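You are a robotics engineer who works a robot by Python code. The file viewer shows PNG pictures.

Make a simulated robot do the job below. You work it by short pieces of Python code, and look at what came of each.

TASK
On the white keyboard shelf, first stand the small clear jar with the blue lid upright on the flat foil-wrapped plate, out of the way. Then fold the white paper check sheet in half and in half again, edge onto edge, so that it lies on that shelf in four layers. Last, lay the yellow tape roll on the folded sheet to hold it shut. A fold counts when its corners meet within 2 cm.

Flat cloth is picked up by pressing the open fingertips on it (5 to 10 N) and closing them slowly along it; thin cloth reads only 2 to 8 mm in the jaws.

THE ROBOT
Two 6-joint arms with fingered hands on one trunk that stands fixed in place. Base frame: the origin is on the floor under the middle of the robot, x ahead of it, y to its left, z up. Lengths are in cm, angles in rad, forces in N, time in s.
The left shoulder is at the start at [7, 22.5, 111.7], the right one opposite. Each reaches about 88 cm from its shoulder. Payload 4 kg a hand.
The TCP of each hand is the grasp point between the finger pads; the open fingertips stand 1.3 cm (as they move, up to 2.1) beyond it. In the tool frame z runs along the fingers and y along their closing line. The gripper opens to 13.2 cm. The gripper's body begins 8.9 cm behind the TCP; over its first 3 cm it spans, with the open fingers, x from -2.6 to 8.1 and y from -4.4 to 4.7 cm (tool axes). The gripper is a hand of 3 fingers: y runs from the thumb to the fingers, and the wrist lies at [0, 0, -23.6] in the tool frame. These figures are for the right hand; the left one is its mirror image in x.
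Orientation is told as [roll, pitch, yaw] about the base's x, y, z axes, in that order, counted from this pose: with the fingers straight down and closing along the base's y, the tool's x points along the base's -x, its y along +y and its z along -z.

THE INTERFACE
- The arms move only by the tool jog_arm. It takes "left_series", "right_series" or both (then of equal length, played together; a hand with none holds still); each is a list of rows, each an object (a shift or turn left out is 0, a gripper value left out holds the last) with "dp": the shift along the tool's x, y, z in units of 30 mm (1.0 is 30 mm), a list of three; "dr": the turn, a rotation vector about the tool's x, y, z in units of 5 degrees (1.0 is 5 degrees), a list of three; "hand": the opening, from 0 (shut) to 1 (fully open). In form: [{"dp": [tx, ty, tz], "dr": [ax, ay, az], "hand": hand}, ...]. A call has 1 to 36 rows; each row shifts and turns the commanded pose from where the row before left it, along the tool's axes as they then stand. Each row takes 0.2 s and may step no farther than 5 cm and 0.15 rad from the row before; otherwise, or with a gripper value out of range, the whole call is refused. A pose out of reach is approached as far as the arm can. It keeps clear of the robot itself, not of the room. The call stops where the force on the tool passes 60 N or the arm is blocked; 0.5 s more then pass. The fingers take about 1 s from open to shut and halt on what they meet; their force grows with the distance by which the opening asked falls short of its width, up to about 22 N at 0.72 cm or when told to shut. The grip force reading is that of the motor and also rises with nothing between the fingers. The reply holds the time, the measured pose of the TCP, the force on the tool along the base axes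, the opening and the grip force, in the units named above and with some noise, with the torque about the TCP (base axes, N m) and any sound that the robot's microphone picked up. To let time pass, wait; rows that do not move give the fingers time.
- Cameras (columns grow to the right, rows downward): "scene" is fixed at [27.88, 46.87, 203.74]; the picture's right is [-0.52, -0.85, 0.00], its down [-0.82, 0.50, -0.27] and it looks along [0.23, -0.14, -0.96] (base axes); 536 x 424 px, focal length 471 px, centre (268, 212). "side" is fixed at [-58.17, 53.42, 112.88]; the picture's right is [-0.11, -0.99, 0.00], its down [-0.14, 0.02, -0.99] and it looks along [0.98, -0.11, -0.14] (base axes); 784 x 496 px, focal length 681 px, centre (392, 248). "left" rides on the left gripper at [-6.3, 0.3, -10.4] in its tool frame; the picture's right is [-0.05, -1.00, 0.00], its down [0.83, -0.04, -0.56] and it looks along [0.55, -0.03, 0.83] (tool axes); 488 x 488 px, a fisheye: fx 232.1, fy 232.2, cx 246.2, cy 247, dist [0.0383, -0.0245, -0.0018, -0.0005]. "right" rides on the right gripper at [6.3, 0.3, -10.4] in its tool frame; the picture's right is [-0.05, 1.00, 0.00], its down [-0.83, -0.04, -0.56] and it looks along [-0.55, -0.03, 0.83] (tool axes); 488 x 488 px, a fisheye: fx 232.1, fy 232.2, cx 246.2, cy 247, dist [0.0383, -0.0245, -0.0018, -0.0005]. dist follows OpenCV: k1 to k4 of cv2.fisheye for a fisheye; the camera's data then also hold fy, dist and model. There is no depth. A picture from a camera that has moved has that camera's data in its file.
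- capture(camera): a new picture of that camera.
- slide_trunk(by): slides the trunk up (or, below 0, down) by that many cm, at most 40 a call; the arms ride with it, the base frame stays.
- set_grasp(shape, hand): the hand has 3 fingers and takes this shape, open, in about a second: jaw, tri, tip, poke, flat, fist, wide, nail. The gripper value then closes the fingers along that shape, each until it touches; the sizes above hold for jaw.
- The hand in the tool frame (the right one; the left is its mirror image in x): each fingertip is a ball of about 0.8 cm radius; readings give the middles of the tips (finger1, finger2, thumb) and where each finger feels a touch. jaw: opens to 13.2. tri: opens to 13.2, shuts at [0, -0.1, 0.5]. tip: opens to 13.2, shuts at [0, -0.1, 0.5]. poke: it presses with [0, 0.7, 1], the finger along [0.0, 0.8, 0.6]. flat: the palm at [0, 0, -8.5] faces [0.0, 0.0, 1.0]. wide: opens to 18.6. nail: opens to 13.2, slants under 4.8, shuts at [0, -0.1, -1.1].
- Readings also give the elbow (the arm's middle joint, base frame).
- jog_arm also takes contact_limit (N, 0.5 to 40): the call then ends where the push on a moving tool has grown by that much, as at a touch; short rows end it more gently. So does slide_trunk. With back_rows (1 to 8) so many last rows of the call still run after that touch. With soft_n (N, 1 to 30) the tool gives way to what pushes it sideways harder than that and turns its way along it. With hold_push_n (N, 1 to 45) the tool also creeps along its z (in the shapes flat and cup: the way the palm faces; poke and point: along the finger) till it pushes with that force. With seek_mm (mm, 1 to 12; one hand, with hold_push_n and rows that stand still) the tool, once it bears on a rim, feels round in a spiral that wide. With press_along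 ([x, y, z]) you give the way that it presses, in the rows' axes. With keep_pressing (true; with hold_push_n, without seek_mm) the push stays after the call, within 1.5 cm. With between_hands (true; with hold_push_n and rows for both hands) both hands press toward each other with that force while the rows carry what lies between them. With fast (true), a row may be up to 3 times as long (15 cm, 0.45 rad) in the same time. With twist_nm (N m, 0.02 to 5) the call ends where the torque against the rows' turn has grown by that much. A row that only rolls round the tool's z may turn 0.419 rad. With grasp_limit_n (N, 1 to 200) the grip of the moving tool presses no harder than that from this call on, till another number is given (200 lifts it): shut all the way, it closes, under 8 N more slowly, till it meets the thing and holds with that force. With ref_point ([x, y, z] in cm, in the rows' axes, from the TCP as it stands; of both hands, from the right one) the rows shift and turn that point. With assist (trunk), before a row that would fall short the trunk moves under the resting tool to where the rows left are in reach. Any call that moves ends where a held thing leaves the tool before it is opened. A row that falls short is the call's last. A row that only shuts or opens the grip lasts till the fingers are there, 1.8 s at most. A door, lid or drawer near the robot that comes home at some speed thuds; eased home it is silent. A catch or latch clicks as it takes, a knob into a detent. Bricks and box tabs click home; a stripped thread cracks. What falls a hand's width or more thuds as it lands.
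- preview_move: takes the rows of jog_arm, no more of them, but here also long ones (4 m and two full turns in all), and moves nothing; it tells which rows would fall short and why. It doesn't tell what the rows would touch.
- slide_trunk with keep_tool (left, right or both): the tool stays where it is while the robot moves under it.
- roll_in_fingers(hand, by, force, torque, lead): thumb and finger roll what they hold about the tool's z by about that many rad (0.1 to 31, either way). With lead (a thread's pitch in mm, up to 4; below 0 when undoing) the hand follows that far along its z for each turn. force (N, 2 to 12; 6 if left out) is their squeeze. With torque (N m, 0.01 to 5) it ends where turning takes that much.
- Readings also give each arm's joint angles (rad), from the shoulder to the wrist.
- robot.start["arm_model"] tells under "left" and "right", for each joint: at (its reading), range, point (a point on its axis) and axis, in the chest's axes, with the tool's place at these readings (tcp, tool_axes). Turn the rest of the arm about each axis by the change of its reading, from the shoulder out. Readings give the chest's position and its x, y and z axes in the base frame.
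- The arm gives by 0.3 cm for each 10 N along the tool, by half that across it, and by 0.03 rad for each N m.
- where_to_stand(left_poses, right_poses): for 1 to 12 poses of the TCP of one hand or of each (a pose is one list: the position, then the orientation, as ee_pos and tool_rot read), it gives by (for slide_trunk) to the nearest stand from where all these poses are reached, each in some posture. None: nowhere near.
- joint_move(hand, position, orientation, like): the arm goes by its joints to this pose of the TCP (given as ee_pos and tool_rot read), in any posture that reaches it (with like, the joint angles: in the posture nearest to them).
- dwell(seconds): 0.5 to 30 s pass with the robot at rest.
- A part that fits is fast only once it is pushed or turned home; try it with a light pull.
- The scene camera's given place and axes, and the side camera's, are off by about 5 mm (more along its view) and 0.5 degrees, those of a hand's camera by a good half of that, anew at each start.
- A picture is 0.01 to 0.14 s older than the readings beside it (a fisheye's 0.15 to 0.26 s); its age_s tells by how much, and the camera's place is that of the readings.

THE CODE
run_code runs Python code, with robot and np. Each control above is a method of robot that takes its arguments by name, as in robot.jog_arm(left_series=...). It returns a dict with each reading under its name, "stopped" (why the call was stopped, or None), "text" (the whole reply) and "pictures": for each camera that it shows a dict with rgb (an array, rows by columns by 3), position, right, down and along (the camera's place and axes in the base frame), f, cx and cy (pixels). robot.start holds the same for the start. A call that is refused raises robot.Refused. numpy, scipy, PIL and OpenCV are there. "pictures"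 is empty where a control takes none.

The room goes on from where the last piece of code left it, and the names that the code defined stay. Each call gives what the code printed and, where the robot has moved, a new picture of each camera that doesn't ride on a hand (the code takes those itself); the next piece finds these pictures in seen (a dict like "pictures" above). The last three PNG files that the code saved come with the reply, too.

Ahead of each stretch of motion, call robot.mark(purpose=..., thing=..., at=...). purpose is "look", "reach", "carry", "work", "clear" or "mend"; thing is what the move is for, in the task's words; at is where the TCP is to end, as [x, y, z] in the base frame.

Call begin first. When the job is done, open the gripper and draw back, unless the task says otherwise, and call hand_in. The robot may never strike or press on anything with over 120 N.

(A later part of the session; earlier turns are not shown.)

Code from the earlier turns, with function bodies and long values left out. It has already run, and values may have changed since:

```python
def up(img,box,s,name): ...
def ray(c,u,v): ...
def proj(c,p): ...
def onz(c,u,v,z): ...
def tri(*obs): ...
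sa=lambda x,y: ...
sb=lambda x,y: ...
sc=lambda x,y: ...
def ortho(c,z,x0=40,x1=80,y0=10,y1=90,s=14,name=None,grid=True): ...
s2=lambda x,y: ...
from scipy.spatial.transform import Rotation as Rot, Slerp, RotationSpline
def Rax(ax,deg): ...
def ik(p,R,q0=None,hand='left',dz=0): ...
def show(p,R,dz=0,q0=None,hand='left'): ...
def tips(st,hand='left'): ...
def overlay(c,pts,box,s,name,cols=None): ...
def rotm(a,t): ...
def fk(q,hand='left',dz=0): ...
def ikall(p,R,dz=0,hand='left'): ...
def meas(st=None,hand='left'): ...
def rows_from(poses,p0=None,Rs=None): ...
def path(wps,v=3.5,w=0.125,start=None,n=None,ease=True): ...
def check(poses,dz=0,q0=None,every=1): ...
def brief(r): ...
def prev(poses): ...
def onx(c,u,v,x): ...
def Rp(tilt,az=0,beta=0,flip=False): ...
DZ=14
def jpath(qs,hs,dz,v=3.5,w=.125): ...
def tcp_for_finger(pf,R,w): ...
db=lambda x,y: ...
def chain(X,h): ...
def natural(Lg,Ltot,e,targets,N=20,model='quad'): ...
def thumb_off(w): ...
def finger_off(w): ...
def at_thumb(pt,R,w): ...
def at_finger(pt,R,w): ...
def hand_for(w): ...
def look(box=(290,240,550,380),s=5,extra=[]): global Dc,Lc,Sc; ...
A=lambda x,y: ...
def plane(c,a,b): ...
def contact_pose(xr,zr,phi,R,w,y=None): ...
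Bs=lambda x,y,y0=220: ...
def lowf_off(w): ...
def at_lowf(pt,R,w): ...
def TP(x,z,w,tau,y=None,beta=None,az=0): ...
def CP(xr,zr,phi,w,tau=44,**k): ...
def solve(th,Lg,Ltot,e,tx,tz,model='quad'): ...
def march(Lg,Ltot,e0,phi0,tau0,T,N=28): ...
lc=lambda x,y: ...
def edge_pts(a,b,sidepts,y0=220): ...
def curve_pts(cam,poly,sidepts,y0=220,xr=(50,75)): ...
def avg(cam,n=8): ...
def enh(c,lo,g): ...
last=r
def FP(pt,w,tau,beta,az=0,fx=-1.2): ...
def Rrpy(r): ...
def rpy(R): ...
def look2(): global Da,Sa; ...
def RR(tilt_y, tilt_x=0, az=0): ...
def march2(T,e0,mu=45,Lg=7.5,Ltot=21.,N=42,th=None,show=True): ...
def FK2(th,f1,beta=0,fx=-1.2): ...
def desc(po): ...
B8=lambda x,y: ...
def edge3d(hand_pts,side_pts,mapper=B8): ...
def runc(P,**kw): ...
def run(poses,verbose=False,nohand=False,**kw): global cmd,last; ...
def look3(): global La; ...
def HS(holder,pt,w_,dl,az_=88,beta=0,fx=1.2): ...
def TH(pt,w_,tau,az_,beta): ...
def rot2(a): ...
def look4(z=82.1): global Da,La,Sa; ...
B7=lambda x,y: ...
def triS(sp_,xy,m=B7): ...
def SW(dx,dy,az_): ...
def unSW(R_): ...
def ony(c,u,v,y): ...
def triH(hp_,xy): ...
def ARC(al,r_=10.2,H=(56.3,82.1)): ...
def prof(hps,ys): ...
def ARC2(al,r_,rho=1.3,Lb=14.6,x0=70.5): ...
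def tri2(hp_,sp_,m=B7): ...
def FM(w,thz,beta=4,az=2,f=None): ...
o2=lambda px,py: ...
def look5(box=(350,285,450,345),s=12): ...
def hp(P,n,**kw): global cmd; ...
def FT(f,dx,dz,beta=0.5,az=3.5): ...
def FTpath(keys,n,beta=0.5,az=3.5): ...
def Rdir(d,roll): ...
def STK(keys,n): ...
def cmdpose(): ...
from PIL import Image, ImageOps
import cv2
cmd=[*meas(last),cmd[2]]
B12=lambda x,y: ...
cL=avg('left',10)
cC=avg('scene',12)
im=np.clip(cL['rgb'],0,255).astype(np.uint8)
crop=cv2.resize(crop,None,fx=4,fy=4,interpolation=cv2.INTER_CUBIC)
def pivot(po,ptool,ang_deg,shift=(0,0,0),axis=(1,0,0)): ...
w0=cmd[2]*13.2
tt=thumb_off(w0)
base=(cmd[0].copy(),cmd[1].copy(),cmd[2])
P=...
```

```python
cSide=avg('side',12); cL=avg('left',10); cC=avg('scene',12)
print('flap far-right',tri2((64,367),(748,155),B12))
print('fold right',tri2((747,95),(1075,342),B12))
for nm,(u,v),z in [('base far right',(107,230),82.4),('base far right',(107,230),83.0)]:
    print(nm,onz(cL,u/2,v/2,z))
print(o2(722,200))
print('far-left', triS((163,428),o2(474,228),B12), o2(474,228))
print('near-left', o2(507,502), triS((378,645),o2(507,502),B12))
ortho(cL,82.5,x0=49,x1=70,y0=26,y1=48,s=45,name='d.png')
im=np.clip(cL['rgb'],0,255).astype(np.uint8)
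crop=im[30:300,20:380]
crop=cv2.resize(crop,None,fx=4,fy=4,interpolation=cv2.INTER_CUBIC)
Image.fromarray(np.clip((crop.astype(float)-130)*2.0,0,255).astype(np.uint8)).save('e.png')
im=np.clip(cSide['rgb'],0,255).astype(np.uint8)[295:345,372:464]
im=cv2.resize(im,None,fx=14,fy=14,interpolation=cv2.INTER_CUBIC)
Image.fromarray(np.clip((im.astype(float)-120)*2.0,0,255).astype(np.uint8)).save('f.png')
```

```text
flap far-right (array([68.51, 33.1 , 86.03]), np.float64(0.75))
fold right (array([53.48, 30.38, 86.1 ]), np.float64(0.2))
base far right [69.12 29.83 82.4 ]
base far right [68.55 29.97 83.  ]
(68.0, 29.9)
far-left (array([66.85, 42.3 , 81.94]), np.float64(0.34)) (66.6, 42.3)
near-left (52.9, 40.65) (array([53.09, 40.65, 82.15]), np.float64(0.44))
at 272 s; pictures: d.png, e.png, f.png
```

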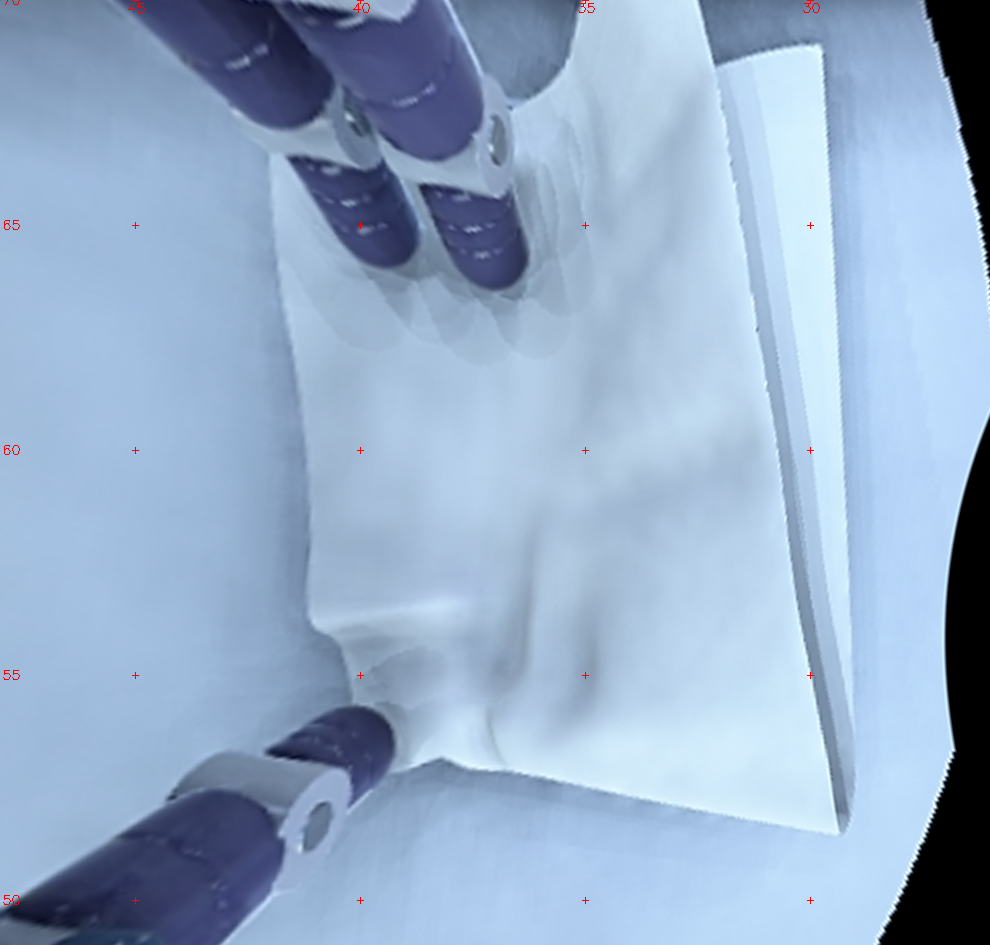

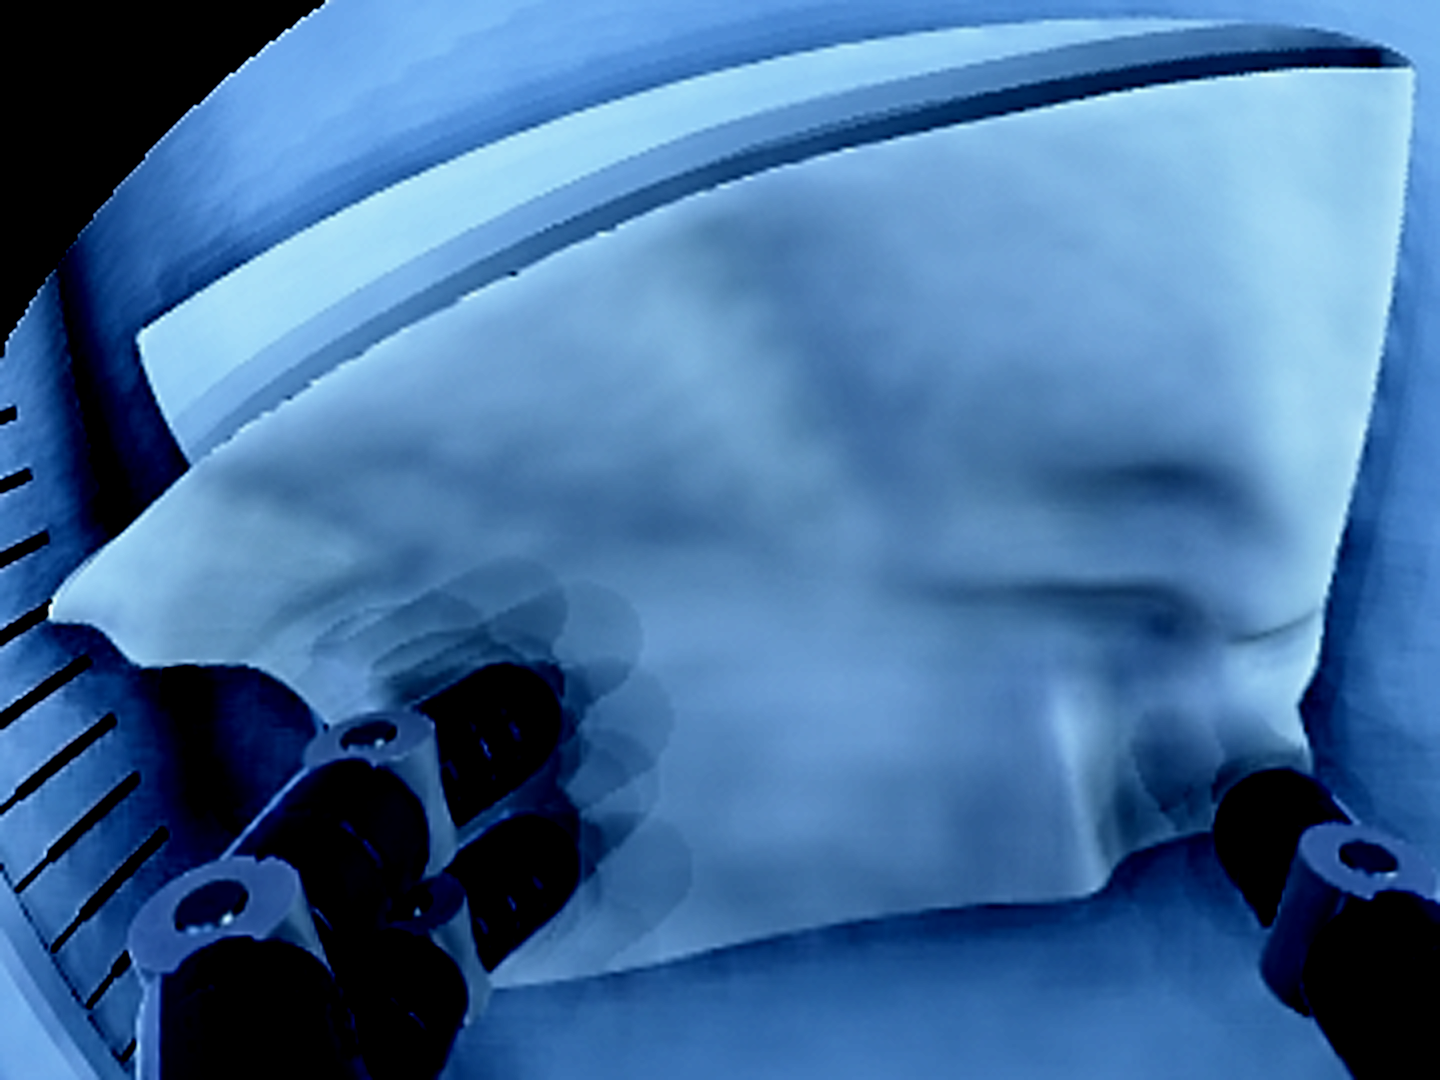

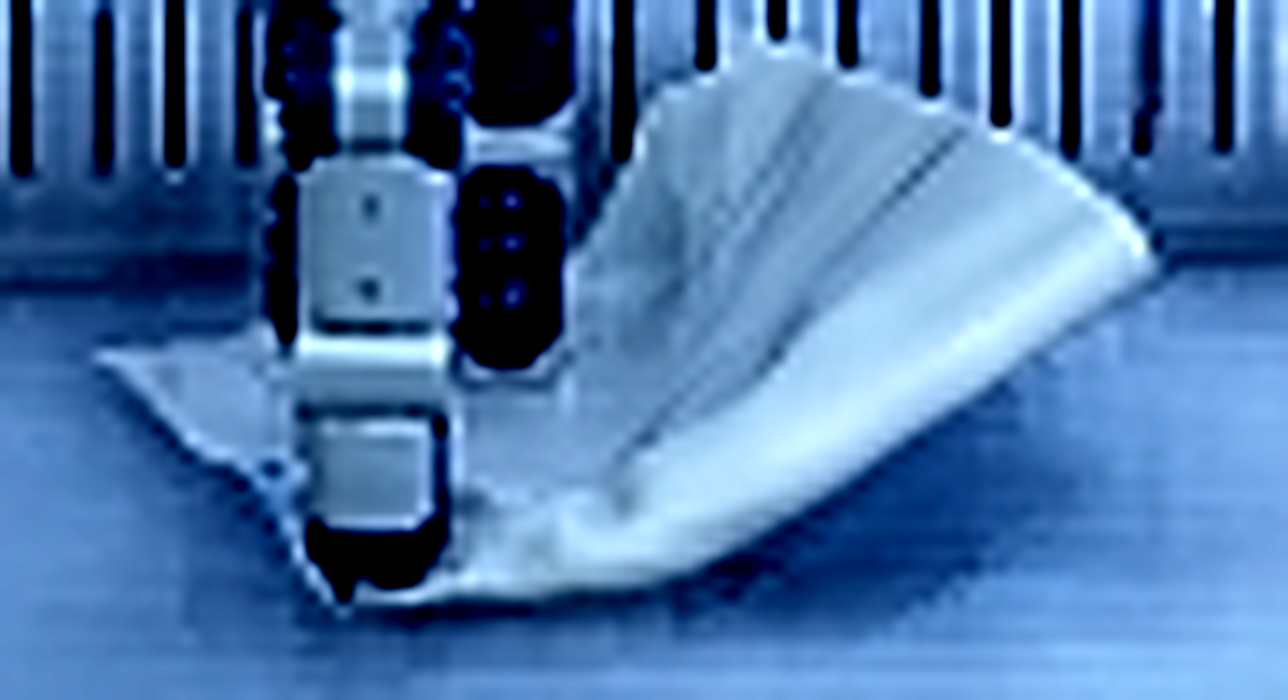

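```python
print(desc(cmd))
w0=cmd[2]*13.2
f0=cmd[0]+cmd[1]@np.array([0,w0/2+.78,.48]); print(f0)
keys=[(0,f0[0],f0[1],f0[2],10.7,0.08),(0.35,f0[0],f0[1],f0[2],10.75,1.2),(0.7,f0[0],f0[1],f0[2],12.0,1.5),(1,f0[0],f0[1],f0[2],13.0,1.2)]
P=FTpath(keys,7,beta=0.0,az=-10)
for po in P: print(desc(po))
robot.mark(purpose="work", thing="white paper check sheet: thumb behind the fold", at=[float(v) for v in P[-1][0]])
r=runc(P)
print(tips(last)); print(last['left_fingertips'],last['left_moment'])
look5((365,285,465,350),s=12)
```

```text
w 9.01 th [53.86 39.82 83.36] f1 [64.21 36.78 83.28] f2 [64.62 39.14 83.28] rpy [   0.1    0.  -100. ]
[64.41 37.96 83.28]
w 9.03 th [53.87 39.82 83.94] f1 [64.21 36.78 83.28] f2 [64.62 39.14 83.28] rpy [  -3.    0. -100.]
w 9.09 th [53.84 39.82 84.36] f1 [64.21 36.78 83.28] f2 [64.62 39.14 83.28] rpy [  -5.2    0.  -100. ]
w 9.25 th [53.7  39.85 84.58] f1 [64.21 36.78 83.28] f2 [64.62 39.14 83.28] rpy [  -6.3    0.  -100. ]
w 9.84 th [53.14 39.95 84.72] f1 [64.21 36.78 83.28] f2 [64.62 39.14 83.28] rpy [  -6.7    0.  -100. ]
w 10.44 th [52.55 40.05 84.77] f1 [64.21 36.78 83.28] f2 [64.62 39.14 83.28] rpy [  -6.6   -0.  -100. ]
w 10.91 th [52.07 40.13 84.69] f1 [64.21 36.78 83.28] f2 [64.62 39.14 83.28] rpy [  -6.    0. -100.]
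w 11.36 th [51.61 40.22 84.48] f1 [64.21 36.78 83.28] f2 [64.62 39.14 83.28] rpy [  -4.8    0.  -100. ]
t 273.9 stopped None pos [57.9, 38.98, 84.18] rot [-0.083, 0.001, -1.74] F [0.0, -0.3, 0.6] w 11.23 grip 0.1 q [1.888, 0.36, 0.0, 1.229, -0.227, -0.705, -0.332]
[array([64.05, 36.67, 83.03]), array([64.41, 39.04, 83.18]), array([51.39, 40.06, 84.25])]
[[-1.24, 6.52, 0.61], [1.15, 6.47, 0.47], [-0.03, -6.58, 0.48]] [-0.01, -0.02, 0.0]
at 274 s; pictures: scene, side, c.png, a.png, b.png
```

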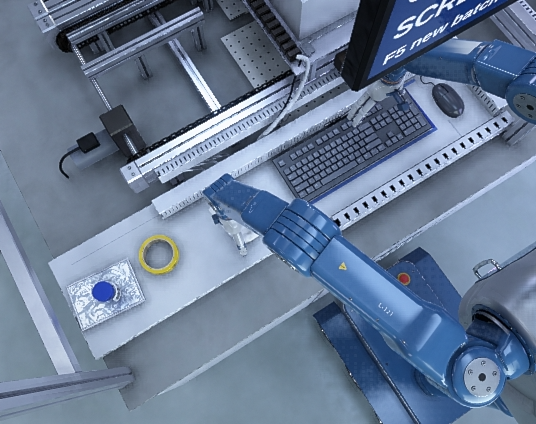

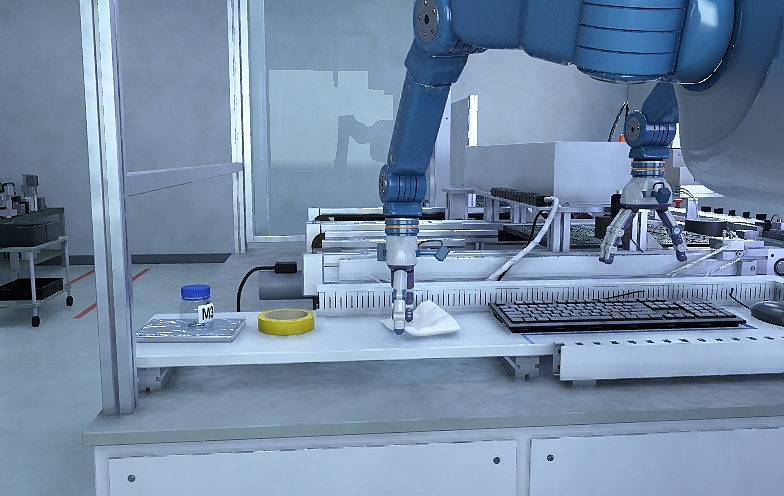

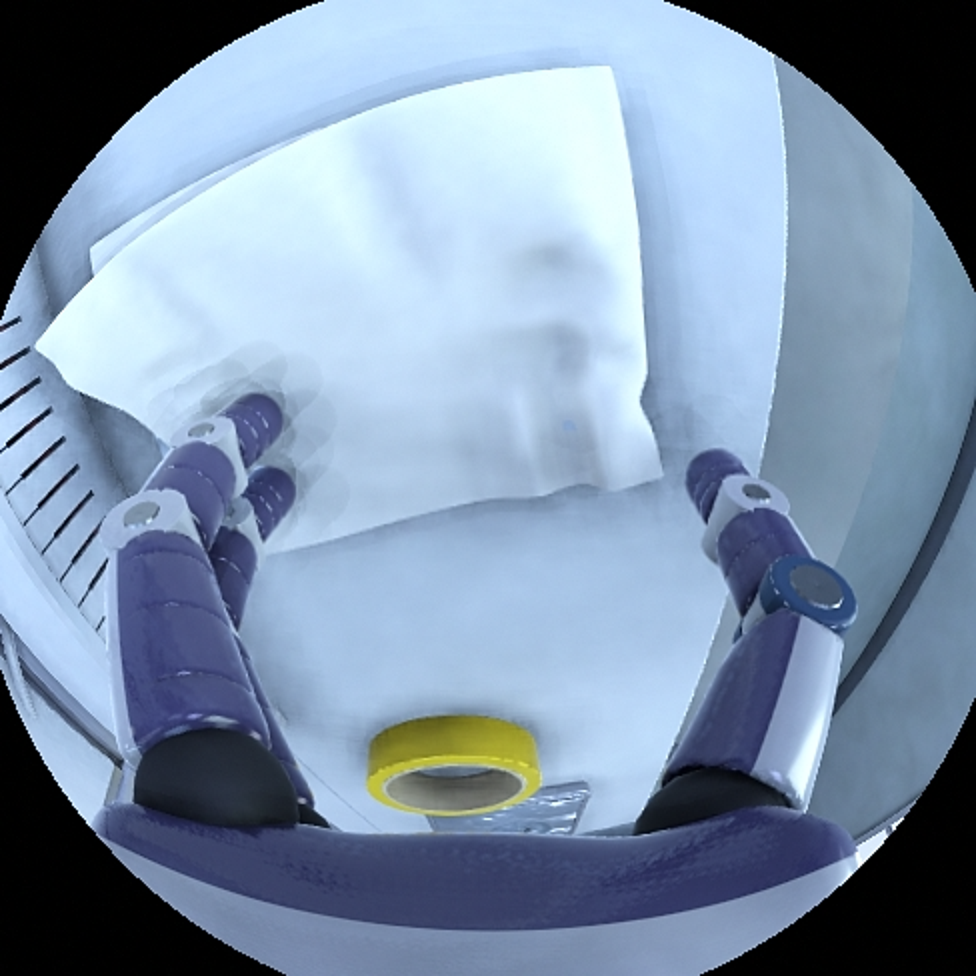

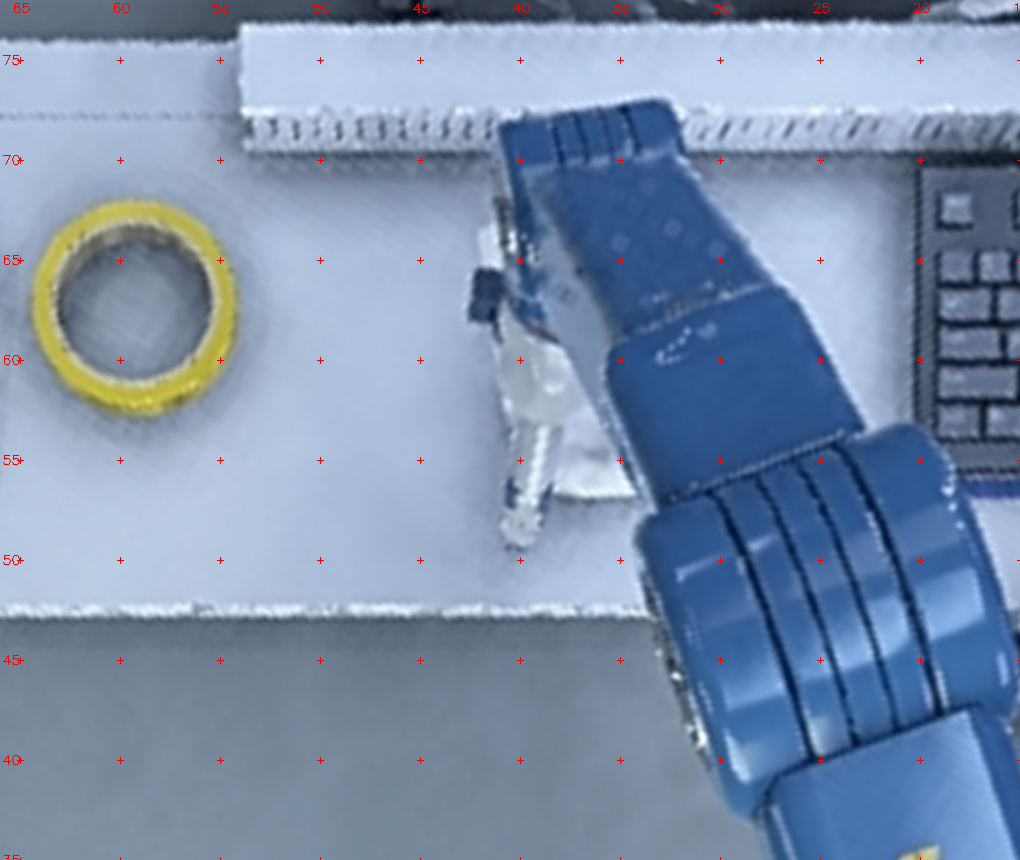

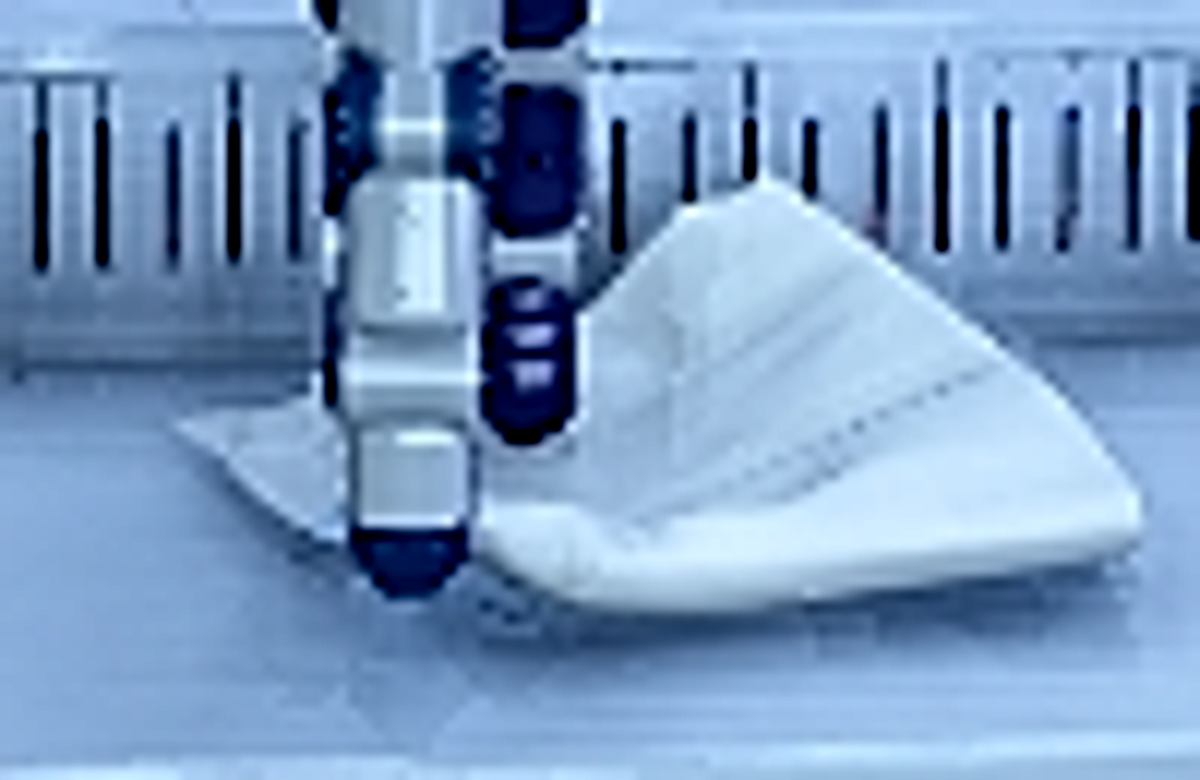

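```python
cSide=avg('side',12); cL=avg('left',10); cC=avg('scene',12)
print('flap far-right',tri2((34,347),(765,178),B12))
print('fold right',tri2((611,67),(1142,515),B12))
for nm,(u,v),z in [('base far right',(90,247),82.4),('nose left',(662,476),83.0),('nose left',(662,476),84.0),('notch',(639,398),83.3),('nose mid',(646,370),83.0),('far left',(272,556),82.3)]:
    print(nm,z,onz(cL,u/2,v/2,z))
print('far-left', triS((172,425),o2(479,230),B12), o2(479,230))
ortho(cL,82.7,x0=49,x1=70,y0=26,y1=48,s=45,name='d.png')
im=np.clip(cL['rgb'],0,255).astype(np.uint8)
crop=im[20:300,10:380]
crop=cv2.resize(crop,None,fx=4,fy=4,interpolation=cv2.INTER_CUBIC)
Image.fromarray(np.clip((crop.astype(float)-150)*2.4,0,255).astype(np.uint8)).save('e.png')
im=np.clip(cSide['rgb'],0,255).astype(np.uint8)[295:345,372:464]
im=cv2.resize(im,None,fx=14,fy=14,interpolation=cv2.INTER_CUBIC)
Image.fromarray(np.clip((im.astype(float)-120)*2.0,0,255).astype(np.uint8)).save('f.png')
```

```text
flap far-right (array([68.69, 32.16, 85.33]), np.float64(0.08))
fold right (array([53.83, 29.03, 83.53]), np.float64(0.07))
base far right 82.4 [68.18 30.14 82.4 ]
nose left 83.0 [52.37 40.48 83.  ]
nose left 84.0 [52.84 39.77 84.  ]
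notch 83.3 [53.4  37.59 83.3 ]
nose mid 83.0 [53.1  36.91 83.  ]
far left 82.3 [65.85 42.01 82.3 ]
far-left (array([66.73, 42.05, 82.01]), np.float64(0.22)) (66.5, 42.05)
at 274 s; pictures: d.png, e.png, f.png
```

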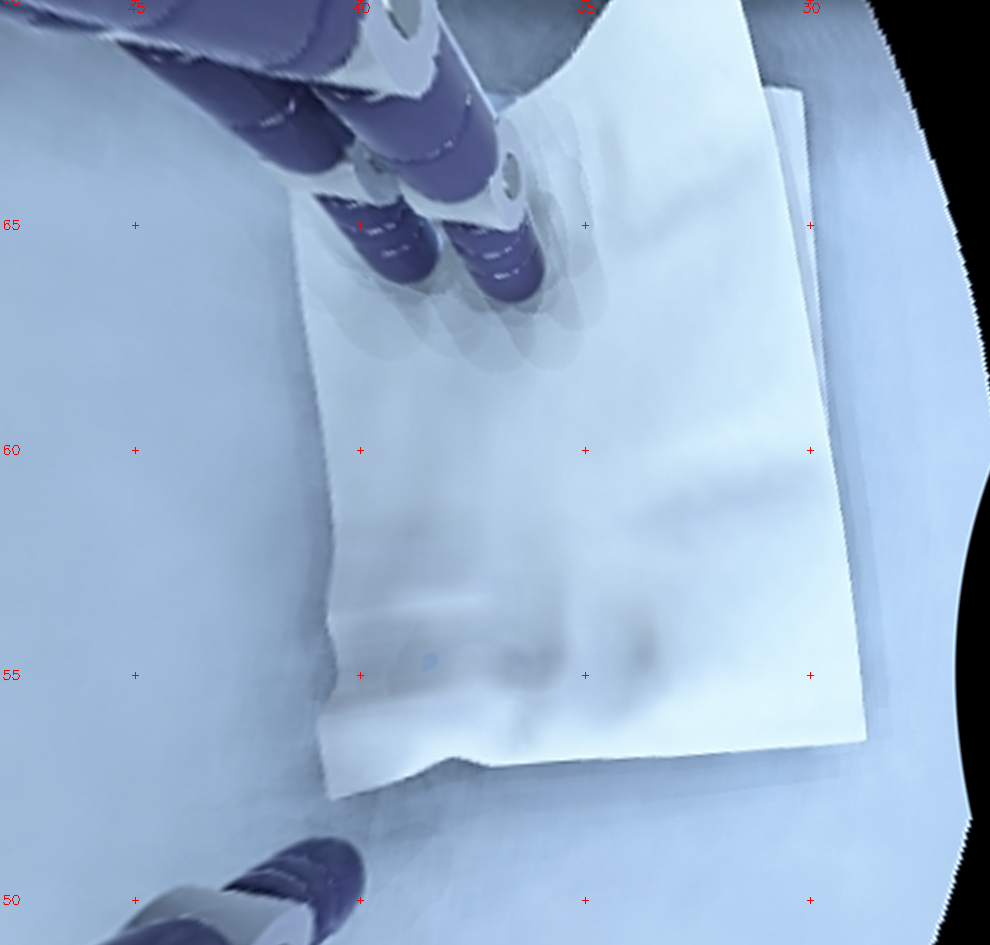

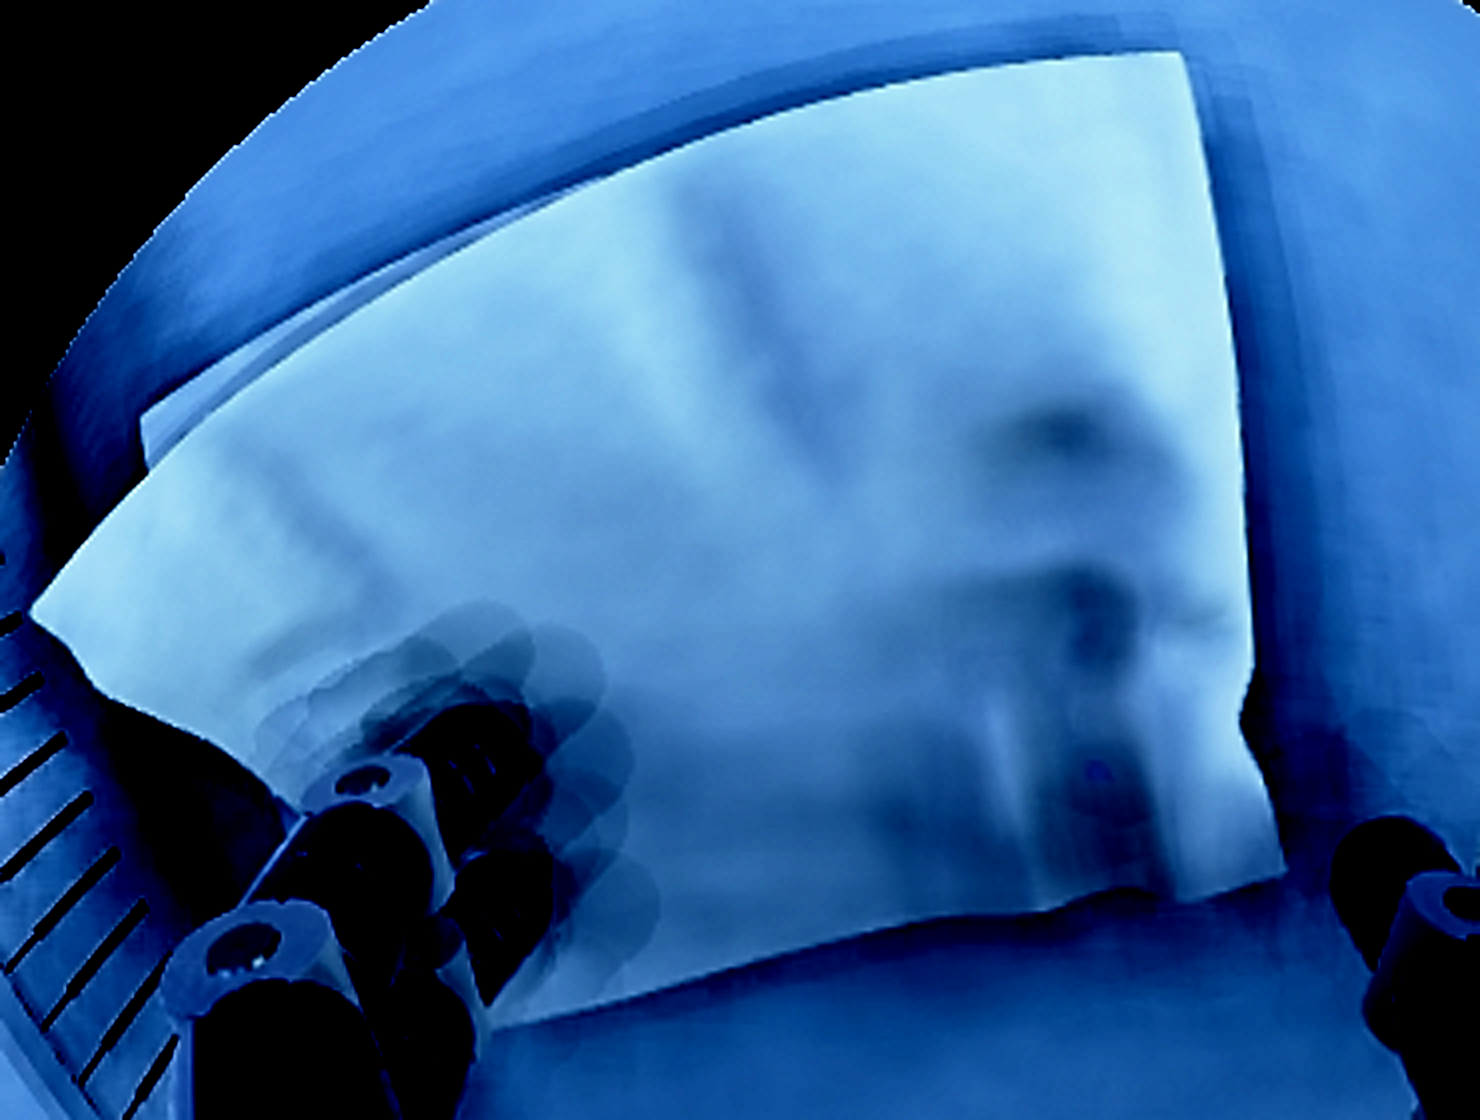

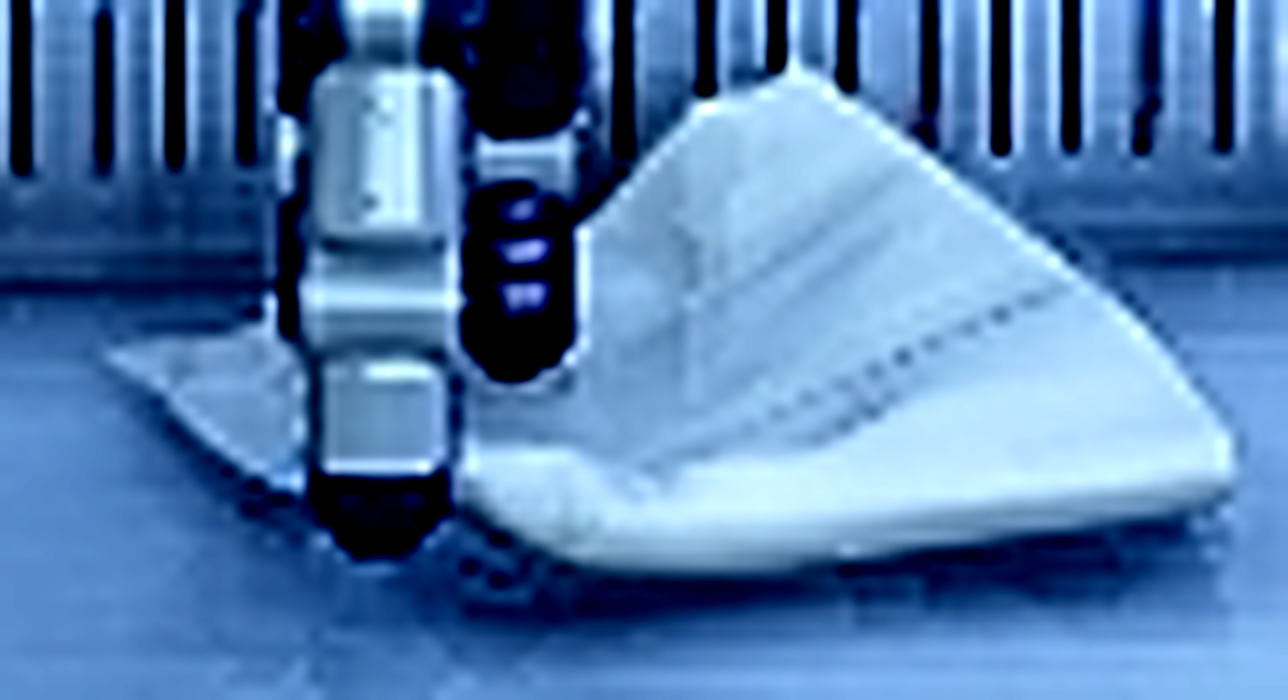

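```python
cmd=[*meas(last),cmd[2]]
for w_,dl in [(1.5,0.0),(1.5,0.3),(9,0.15)]:
    print(desc(HS('th',np.array([53.9,30.6,86.5]),w_,dl,az_=94.4,beta=-8,fx=1.2)))
Wp=HS('th',np.array([53.9,30.6,86.8]),1.5,0.0,az_=94.4,beta=-8,fx=1.2)
W1=(np.array([57.2,38.3,88.6]),Rp(-3,2,0),10.3/13.2)
W2=(np.array([55.8,35.0,89.6]),Rp(0,42,-3),6.0/13.2)
P=path([W1,W2,Wp],n=20)
for po in P: print(desc(po))
check(P,DZ,every=2)
print(prev(P))
```

```text
w 1.50 th [53.9  30.6  86.52] f1 [54.85 33.86 86.85] f2 [52.48 33.71 86.52] rpy [ 4.8 -8.   3.7]
w 1.50 th [53.9  30.6  86.52] f1 [54.86 33.82 87.15] f2 [52.48 33.69 86.82] rpy [10.2 -7.9  3. ]
w 9.00 th [53.9  30.6  86.52] f1 [54.28 41.35 87.  ] f2 [51.91 41.18 86.67] rpy [ 2.2 -8.   4.1]
w 11.18 th [51.31 39.75 85.26] f1 [63.87 36.84 84.16] f2 [64.19 39.22 84.16] rpy [ -4.5   0.1 -97.7]
w 10.81 th [51.17 39.02 87.2 ] f1 [63.55 37.07 86.26] f2 [63.7  39.47 86.27] rpy [ -3.8   0.1 -93.4]
w 10.28 th [51.12 38.04 88.55] f1 [63.12 37.32 87.83] f2 [63.02 39.71 87.83] rpy [ -3.   -0.  -87.7]
w 9.70 th [51.22 37.06 88.77] f1 [62.66 37.45 88.19] f2 [62.33 39.83 88.18] rpy [ -2.4  -0.3 -82. ]
w 9.08 th [51.42 36.09 88.94] f1 [62.17 37.47 88.49] f2 [61.6  39.81 88.46] rpy [ -1.9  -0.6 -76.3]
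w 8.44 th [51.68 35.17 89.06] f1 [61.64 37.4  88.73] f2 [60.85 39.66 88.69] rpy [ -1.4  -1.  -70.6]
w 7.80 th [51.99 34.31 89.15] f1 [61.1  37.25 88.91] f2 [60.08 39.42 88.85] rpy [ -1.   -1.5 -64.9]
w 7.16 th [52.32 33.54 89.2 ] f1 [60.54 37.05 89.05] f2 [59.31 39.11 88.97] rpy [ -0.6  -2.  -59.2]
w 6.55 th [52.63 32.88 89.23] f1 [59.97 36.82 89.14] f2 [58.55 38.75 89.03] rpy [ -0.3  -2.5 -53.5]
w 5.98 th [52.91 32.34 89.22] f1 [59.4  36.61 89.19] f2 [57.79 38.39 89.06] rpy [  0.   -3.  -47.8]
w 5.43 th [53.16 31.91 89.14] f1 [58.83 36.4  89.2 ] f2 [57.05 38.   89.06] rpy [  0.7  -3.3 -42.1]
w 4.90 th [53.39 31.54 89.01] f1 [58.27 36.14 89.16] f2 [56.34 37.56 89.  ] rpy [  1.4  -3.7 -36.4]
w 4.38 th [53.59 31.24 88.84] f1 [57.72 35.86 89.05] f2 [55.66 37.08 88.87] rpy [  2.1  -4.1 -30.8]
w 3.87 th [53.75 31.01 88.62] f1 [57.18 35.55 88.88] f2 [55.02 36.56 88.68] rpy [  2.7  -4.6 -25.1]
w 3.37 th [53.87 30.83 88.35] f1 [56.67 35.22 88.65] f2 [54.42 36.02 88.43] rpy [  3.2  -5.2 -19.5]
w 2.89 th [53.95 30.71 88.04] f1 [56.19 34.88 88.36] f2 [53.87 35.45 88.12] rpy [  3.7  -5.8 -13.8]
w 2.43 th [53.98 30.63 87.69] f1 [55.73 34.54 88.02] f2 [53.37 34.88 87.75] rpy [ 4.1 -6.5 -8.2]
w 1.98 th [53.97 30.59 87.3 ] f1 [55.3  34.21 87.64] f2 [52.92 34.32 87.34] rpy [ 4.5 -7.2 -2.5]
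w 1.65 th [53.93 30.59 86.98] f1 [54.99 33.97 87.31] f2 [52.61 33.9  86.99] rpy [ 4.7 -7.7  1.7]
w 1.50 th [53.9  30.6  86.82] f1 [54.85 33.86 87.15] f2 [52.48 33.71 86.82] rpy [ 4.8 -8.   3.7]
0 [57.77 38.87 85.13] q [ 1.93  0.37  1.28 -0.25 -0.7  -0.28] dq 0.05 e 0.00 elb [ 39.  34. 133.] wr [ 60.  39. 109.]
2 [57.19 38.28 88.61] q [ 2.06  0.4   1.4  -0.31 -0.68 -0.07] dq 0.12 e 0.00 elb [ 38.  35. 136.] wr [ 58.  38. 112.]
4 [56.73 37.39 89.13] q [ 2.1   0.41  1.46 -0.32 -0.64  0.14] dq 0.11 e 0.00 elb [ 37.  35. 137.] wr [ 57.  38. 113.]
6 [56.36 36.36 89.45] q [ 2.13  0.41  1.52 -0.32 -0.59  0.36] dq 0.11 e 0.00 elb [ 37.  35. 138.] wr [ 56.  37. 113.]
8 [55.99 35.39 89.59] q [ 2.15  0.41  1.58 -0.34 -0.53  0.58] dq 0.11 e 0.00 elb [ 36.  35. 139.] wr [ 55.  36. 113.]
10 [55.58 34.62 89.57] q [ 2.17  0.4   1.64 -0.39 -0.47  0.84] dq 0.14 e 0.00 elb [ 36.  35. 139.] wr [ 54.  35. 113.]
12 [55.14 33.92 89.33] q [ 2.19  0.38  1.7  -0.48 -0.4   1.15] dq 0.16 e 0.00 elb [ 36.  34. 140.] wr [ 53.  34. 113.]
14 [54.69 33.28 88.88] q [ 2.19  0.35  1.75 -0.6  -0.34  1.49] dq 0.18 e 0.00 elb [ 36.  34. 140.] wr [ 52.  33. 112.]
16 [54.22 32.72 88.22] q [ 2.18  0.32  1.79 -0.76 -0.29  1.87] dq 0.20 e 0.00 elb [ 37.  33. 140.] wr [ 51.  31. 112.]
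18 [53.8  32.3  87.49] q [ 2.16  0.29  1.81 -0.91 -0.26  2.24] dq 0.16 e 0.00 elb [ 37.  32. 140.] wr [ 51.  30. 111.]
19 [53.72 32.22 87.33] q [ 2.16  0.28  1.82 -0.95 -0.26  2.31] dq 0.07 e 0.00 elb [ 37.  31. 140.] wr [ 51.  30. 111.]
every row is in reach
left fingertips at the last pose, as now bent (base frame): [[54.4, 38.9, 87.4], [52.0, 38.7, 87.1], [54.1, 25.8, 86.2]]
None
at 274 s; pictures: scene, side
```

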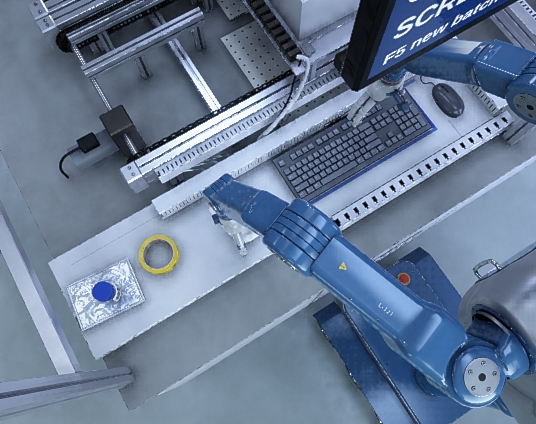

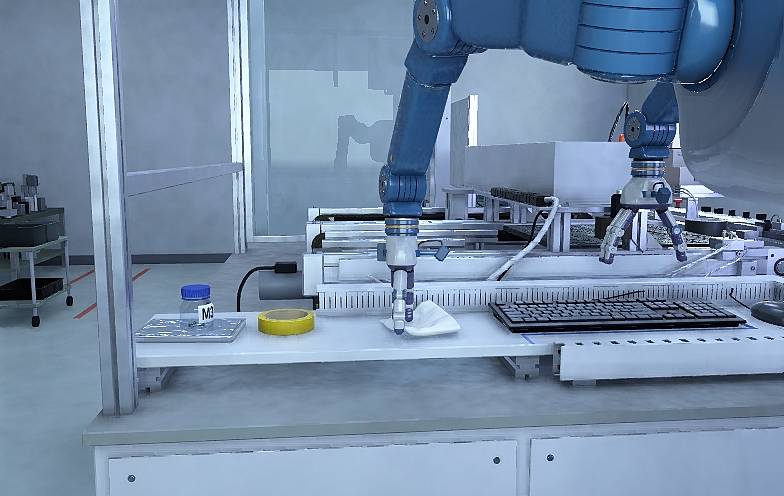

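```python
def NS(pt,w_,dl,dirn,beta=8):
    # thumb at pt, finger1 on the line from the thumb in direction dirn
    az_=dirn+np.degrees(np.arctan2(1.2*np.cos(np.radians(beta)),w_+1.6))
    return HS('th',np.array(pt,float),w_,dl,az_=az_,beta=beta,fx=-1.2)
Wp=NS([54.0,30.3,86.6],1.5,0.0,94.4)
print(desc(Wp)); print(desc(NS([54.0,30.3,86.6],8,0.15,94.4)))
W1=(np.array([57.2,38.3,88.6]),Rp(-3,2,0),10.3/13.2)
W2=(np.array([55.6,35.0,89.6]),Rp(0,50,3),6.0/13.2)
P=path([W1,W2,Wp],n=22)
for po in P[::2]: print(desc(po))
check(P,DZ,every=3)
print(prev(P))
```

```text
w 1.50 th [54.   30.3  86.62] f1 [53.69 33.7  86.62] f2 [51.55 32.66 86.95] rpy [ 4.8  8.  26. ]
w 8.00 th [54.   30.3  86.62] f1 [53.23 40.04 86.77] f2 [50.9  39.56 87.1 ] rpy [ 2.5  8.  11.8]
w 11.16 th [51.3  39.71 85.33] f1 [63.85 36.84 84.23] f2 [64.17 39.22 84.23] rpy [ -4.4   0.1 -97.5]
w 10.19 th [51.13 37.88 88.59] f1 [63.04 37.36 87.87] f2 [62.91 39.75 87.88] rpy [ -3.    0.1 -86.7]
w 9.04 th [51.41 35.91 88.98] f1 [62.06 37.66 88.41] f2 [61.41 39.97 88.45] rpy [ -2.4   1.1 -74.3]
w 7.89 th [51.97 34.18 89.19] f1 [60.97 37.65 88.77] f2 [59.85 39.76 88.85] rpy [ -1.7   2.  -61.9]
w 6.78 th [52.61 32.8  89.25] f1 [59.83 37.4  88.98] f2 [58.27 39.23 89.09] rpy [ -0.8   2.6 -49.5]
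w 5.77 th [53.19 31.81 89.21] f1 [58.64 37.05 89.05] f2 [56.73 38.49 89.19] rpy [  0.1   3.3 -37. ]
w 4.82 th [53.66 31.13 89.04] f1 [57.46 36.56 88.91] f2 [55.29 37.56 89.1 ] rpy [  0.5   4.6 -24.6]
w 3.92 th [54.01 30.69 88.69] f1 [56.36 35.93 88.59] f2 [54.03 36.43 88.84] rpy [  1.3   5.8 -12.2]
w 3.07 th [54.19 30.44 88.17] f1 [55.36 35.21 88.11] f2 [52.98 35.2  88.39] rpy [2.3 6.7 0.3]
w 2.27 th [54.19 30.33 87.49] f1 [54.48 34.46 87.47] f2 [52.16 33.93 87.78] rpy [ 3.4  7.5 12.9]
w 1.62 th [54.05 30.3  86.77] f1 [53.81 33.83 86.77] f2 [51.64 32.87 87.1 ] rpy [ 4.6  7.9 23.8]
0 [57.76 38.86 85.2 ] q [ 1.93  0.37  1.28 -0.25 -0.7  -0.28] dq 0.05 e 0.00 elb [ 39.  34. 133.] wr [ 60.  39. 109.]
3 [56.89 37.81 88.92] q [ 2.08  0.39  1.43 -0.33 -0.67  0.08] dq 0.13 e 0.00 elb [ 37.  35. 137.] wr [ 58.  38. 113.]
6 [56.27 36.47 89.43] q [ 2.11  0.37  1.5  -0.36 -0.63  0.47] dq 0.13 e 0.00 elb [ 37.  34. 138.] wr [ 57.  36. 113.]
9 [55.71 35.19 89.6 ] q [ 2.13  0.34  1.55 -0.38 -0.6   0.85] dq 0.13 e 0.00 elb [ 37.  33. 139.] wr [ 57.  34. 113.]
12 [55.08 34.14 89.45] q [ 2.13  0.3   1.56 -0.37 -0.62  1.2 ] dq 0.11 e 0.00 elb [ 38.  32. 139.] wr [ 57.  33. 113.]
15 [54.44 33.17 88.91] q [ 2.11  0.27  1.55 -0.34 -0.64  1.51] dq 0.10 e 0.00 elb [ 38.  31. 138.] wr [ 57.  32. 112.]
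18 [53.8  32.32 87.98] q [ 2.08  0.25  1.53 -0.29 -0.66  1.82] dq 0.10 e 0.00 elb [ 39.  31. 137.] wr [ 57.  32. 111.]
21 [53.35 31.8  87.13] q [ 2.05  0.25  1.52 -0.25 -0.67  2.02] dq 0.03 e 0.00 elb [ 39.  30. 137.] wr [ 57.  31. 110.]
every row is in reach
left fingertips at the last pose, as now bent (base frame): [[51.5, 38.2, 86.8], [49.3, 37.2, 87.2], [56.0, 25.9, 86.0]]
None
at 274 s; pictures: scene, side
```

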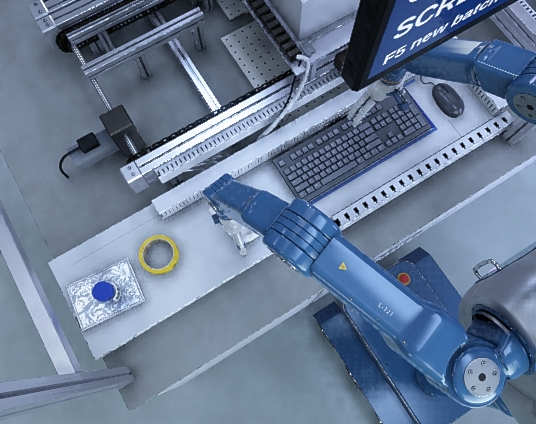

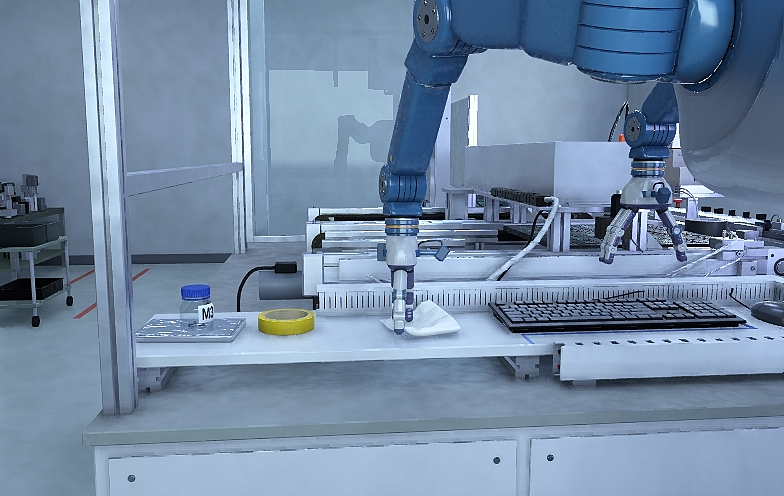

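```python
W1=(np.array([57.3,38.5,89.9]),Rp(-1,2,0),cmd[2])
W2=(np.array([55.6,35.0,90.3]),Rp(0,50,3),6.3/13.2)
P=path([W1,W2,Wp],n=22)
robot.mark(purpose="reach", thing="white paper check sheet: right end of the second fold, to crease it", at=[float(v) for v in P[-1][0]])
r=runc(P,grasp_limit_n=8)
print(tips(last)); print(last['left_fingertips'],last['left_moment'])
look5((365,285,465,350),s=12)
```

```text
t 278.8 stopped None pos [53.37, 31.8, 87.02] rot [0.084, 0.13, 0.452] F [-0.4, 0.3, -0.9] w 1.55 grip 0.2 q [2.047, 0.243, 0.0, 1.517, -0.257, -0.663, 2.023]
[array([53.73, 33.68, 86.51]), array([51.5 , 32.54, 86.82]), array([53.94, 30.47, 86.59])]
[[-1.2, 1.5, 0.48], [1.32, 1.45, 0.5], [0.01, -1.48, 0.31]] [0.03, -0.01, 0.01]
at 279 s; pictures: scene, side, c.png, a.png, b.png
```

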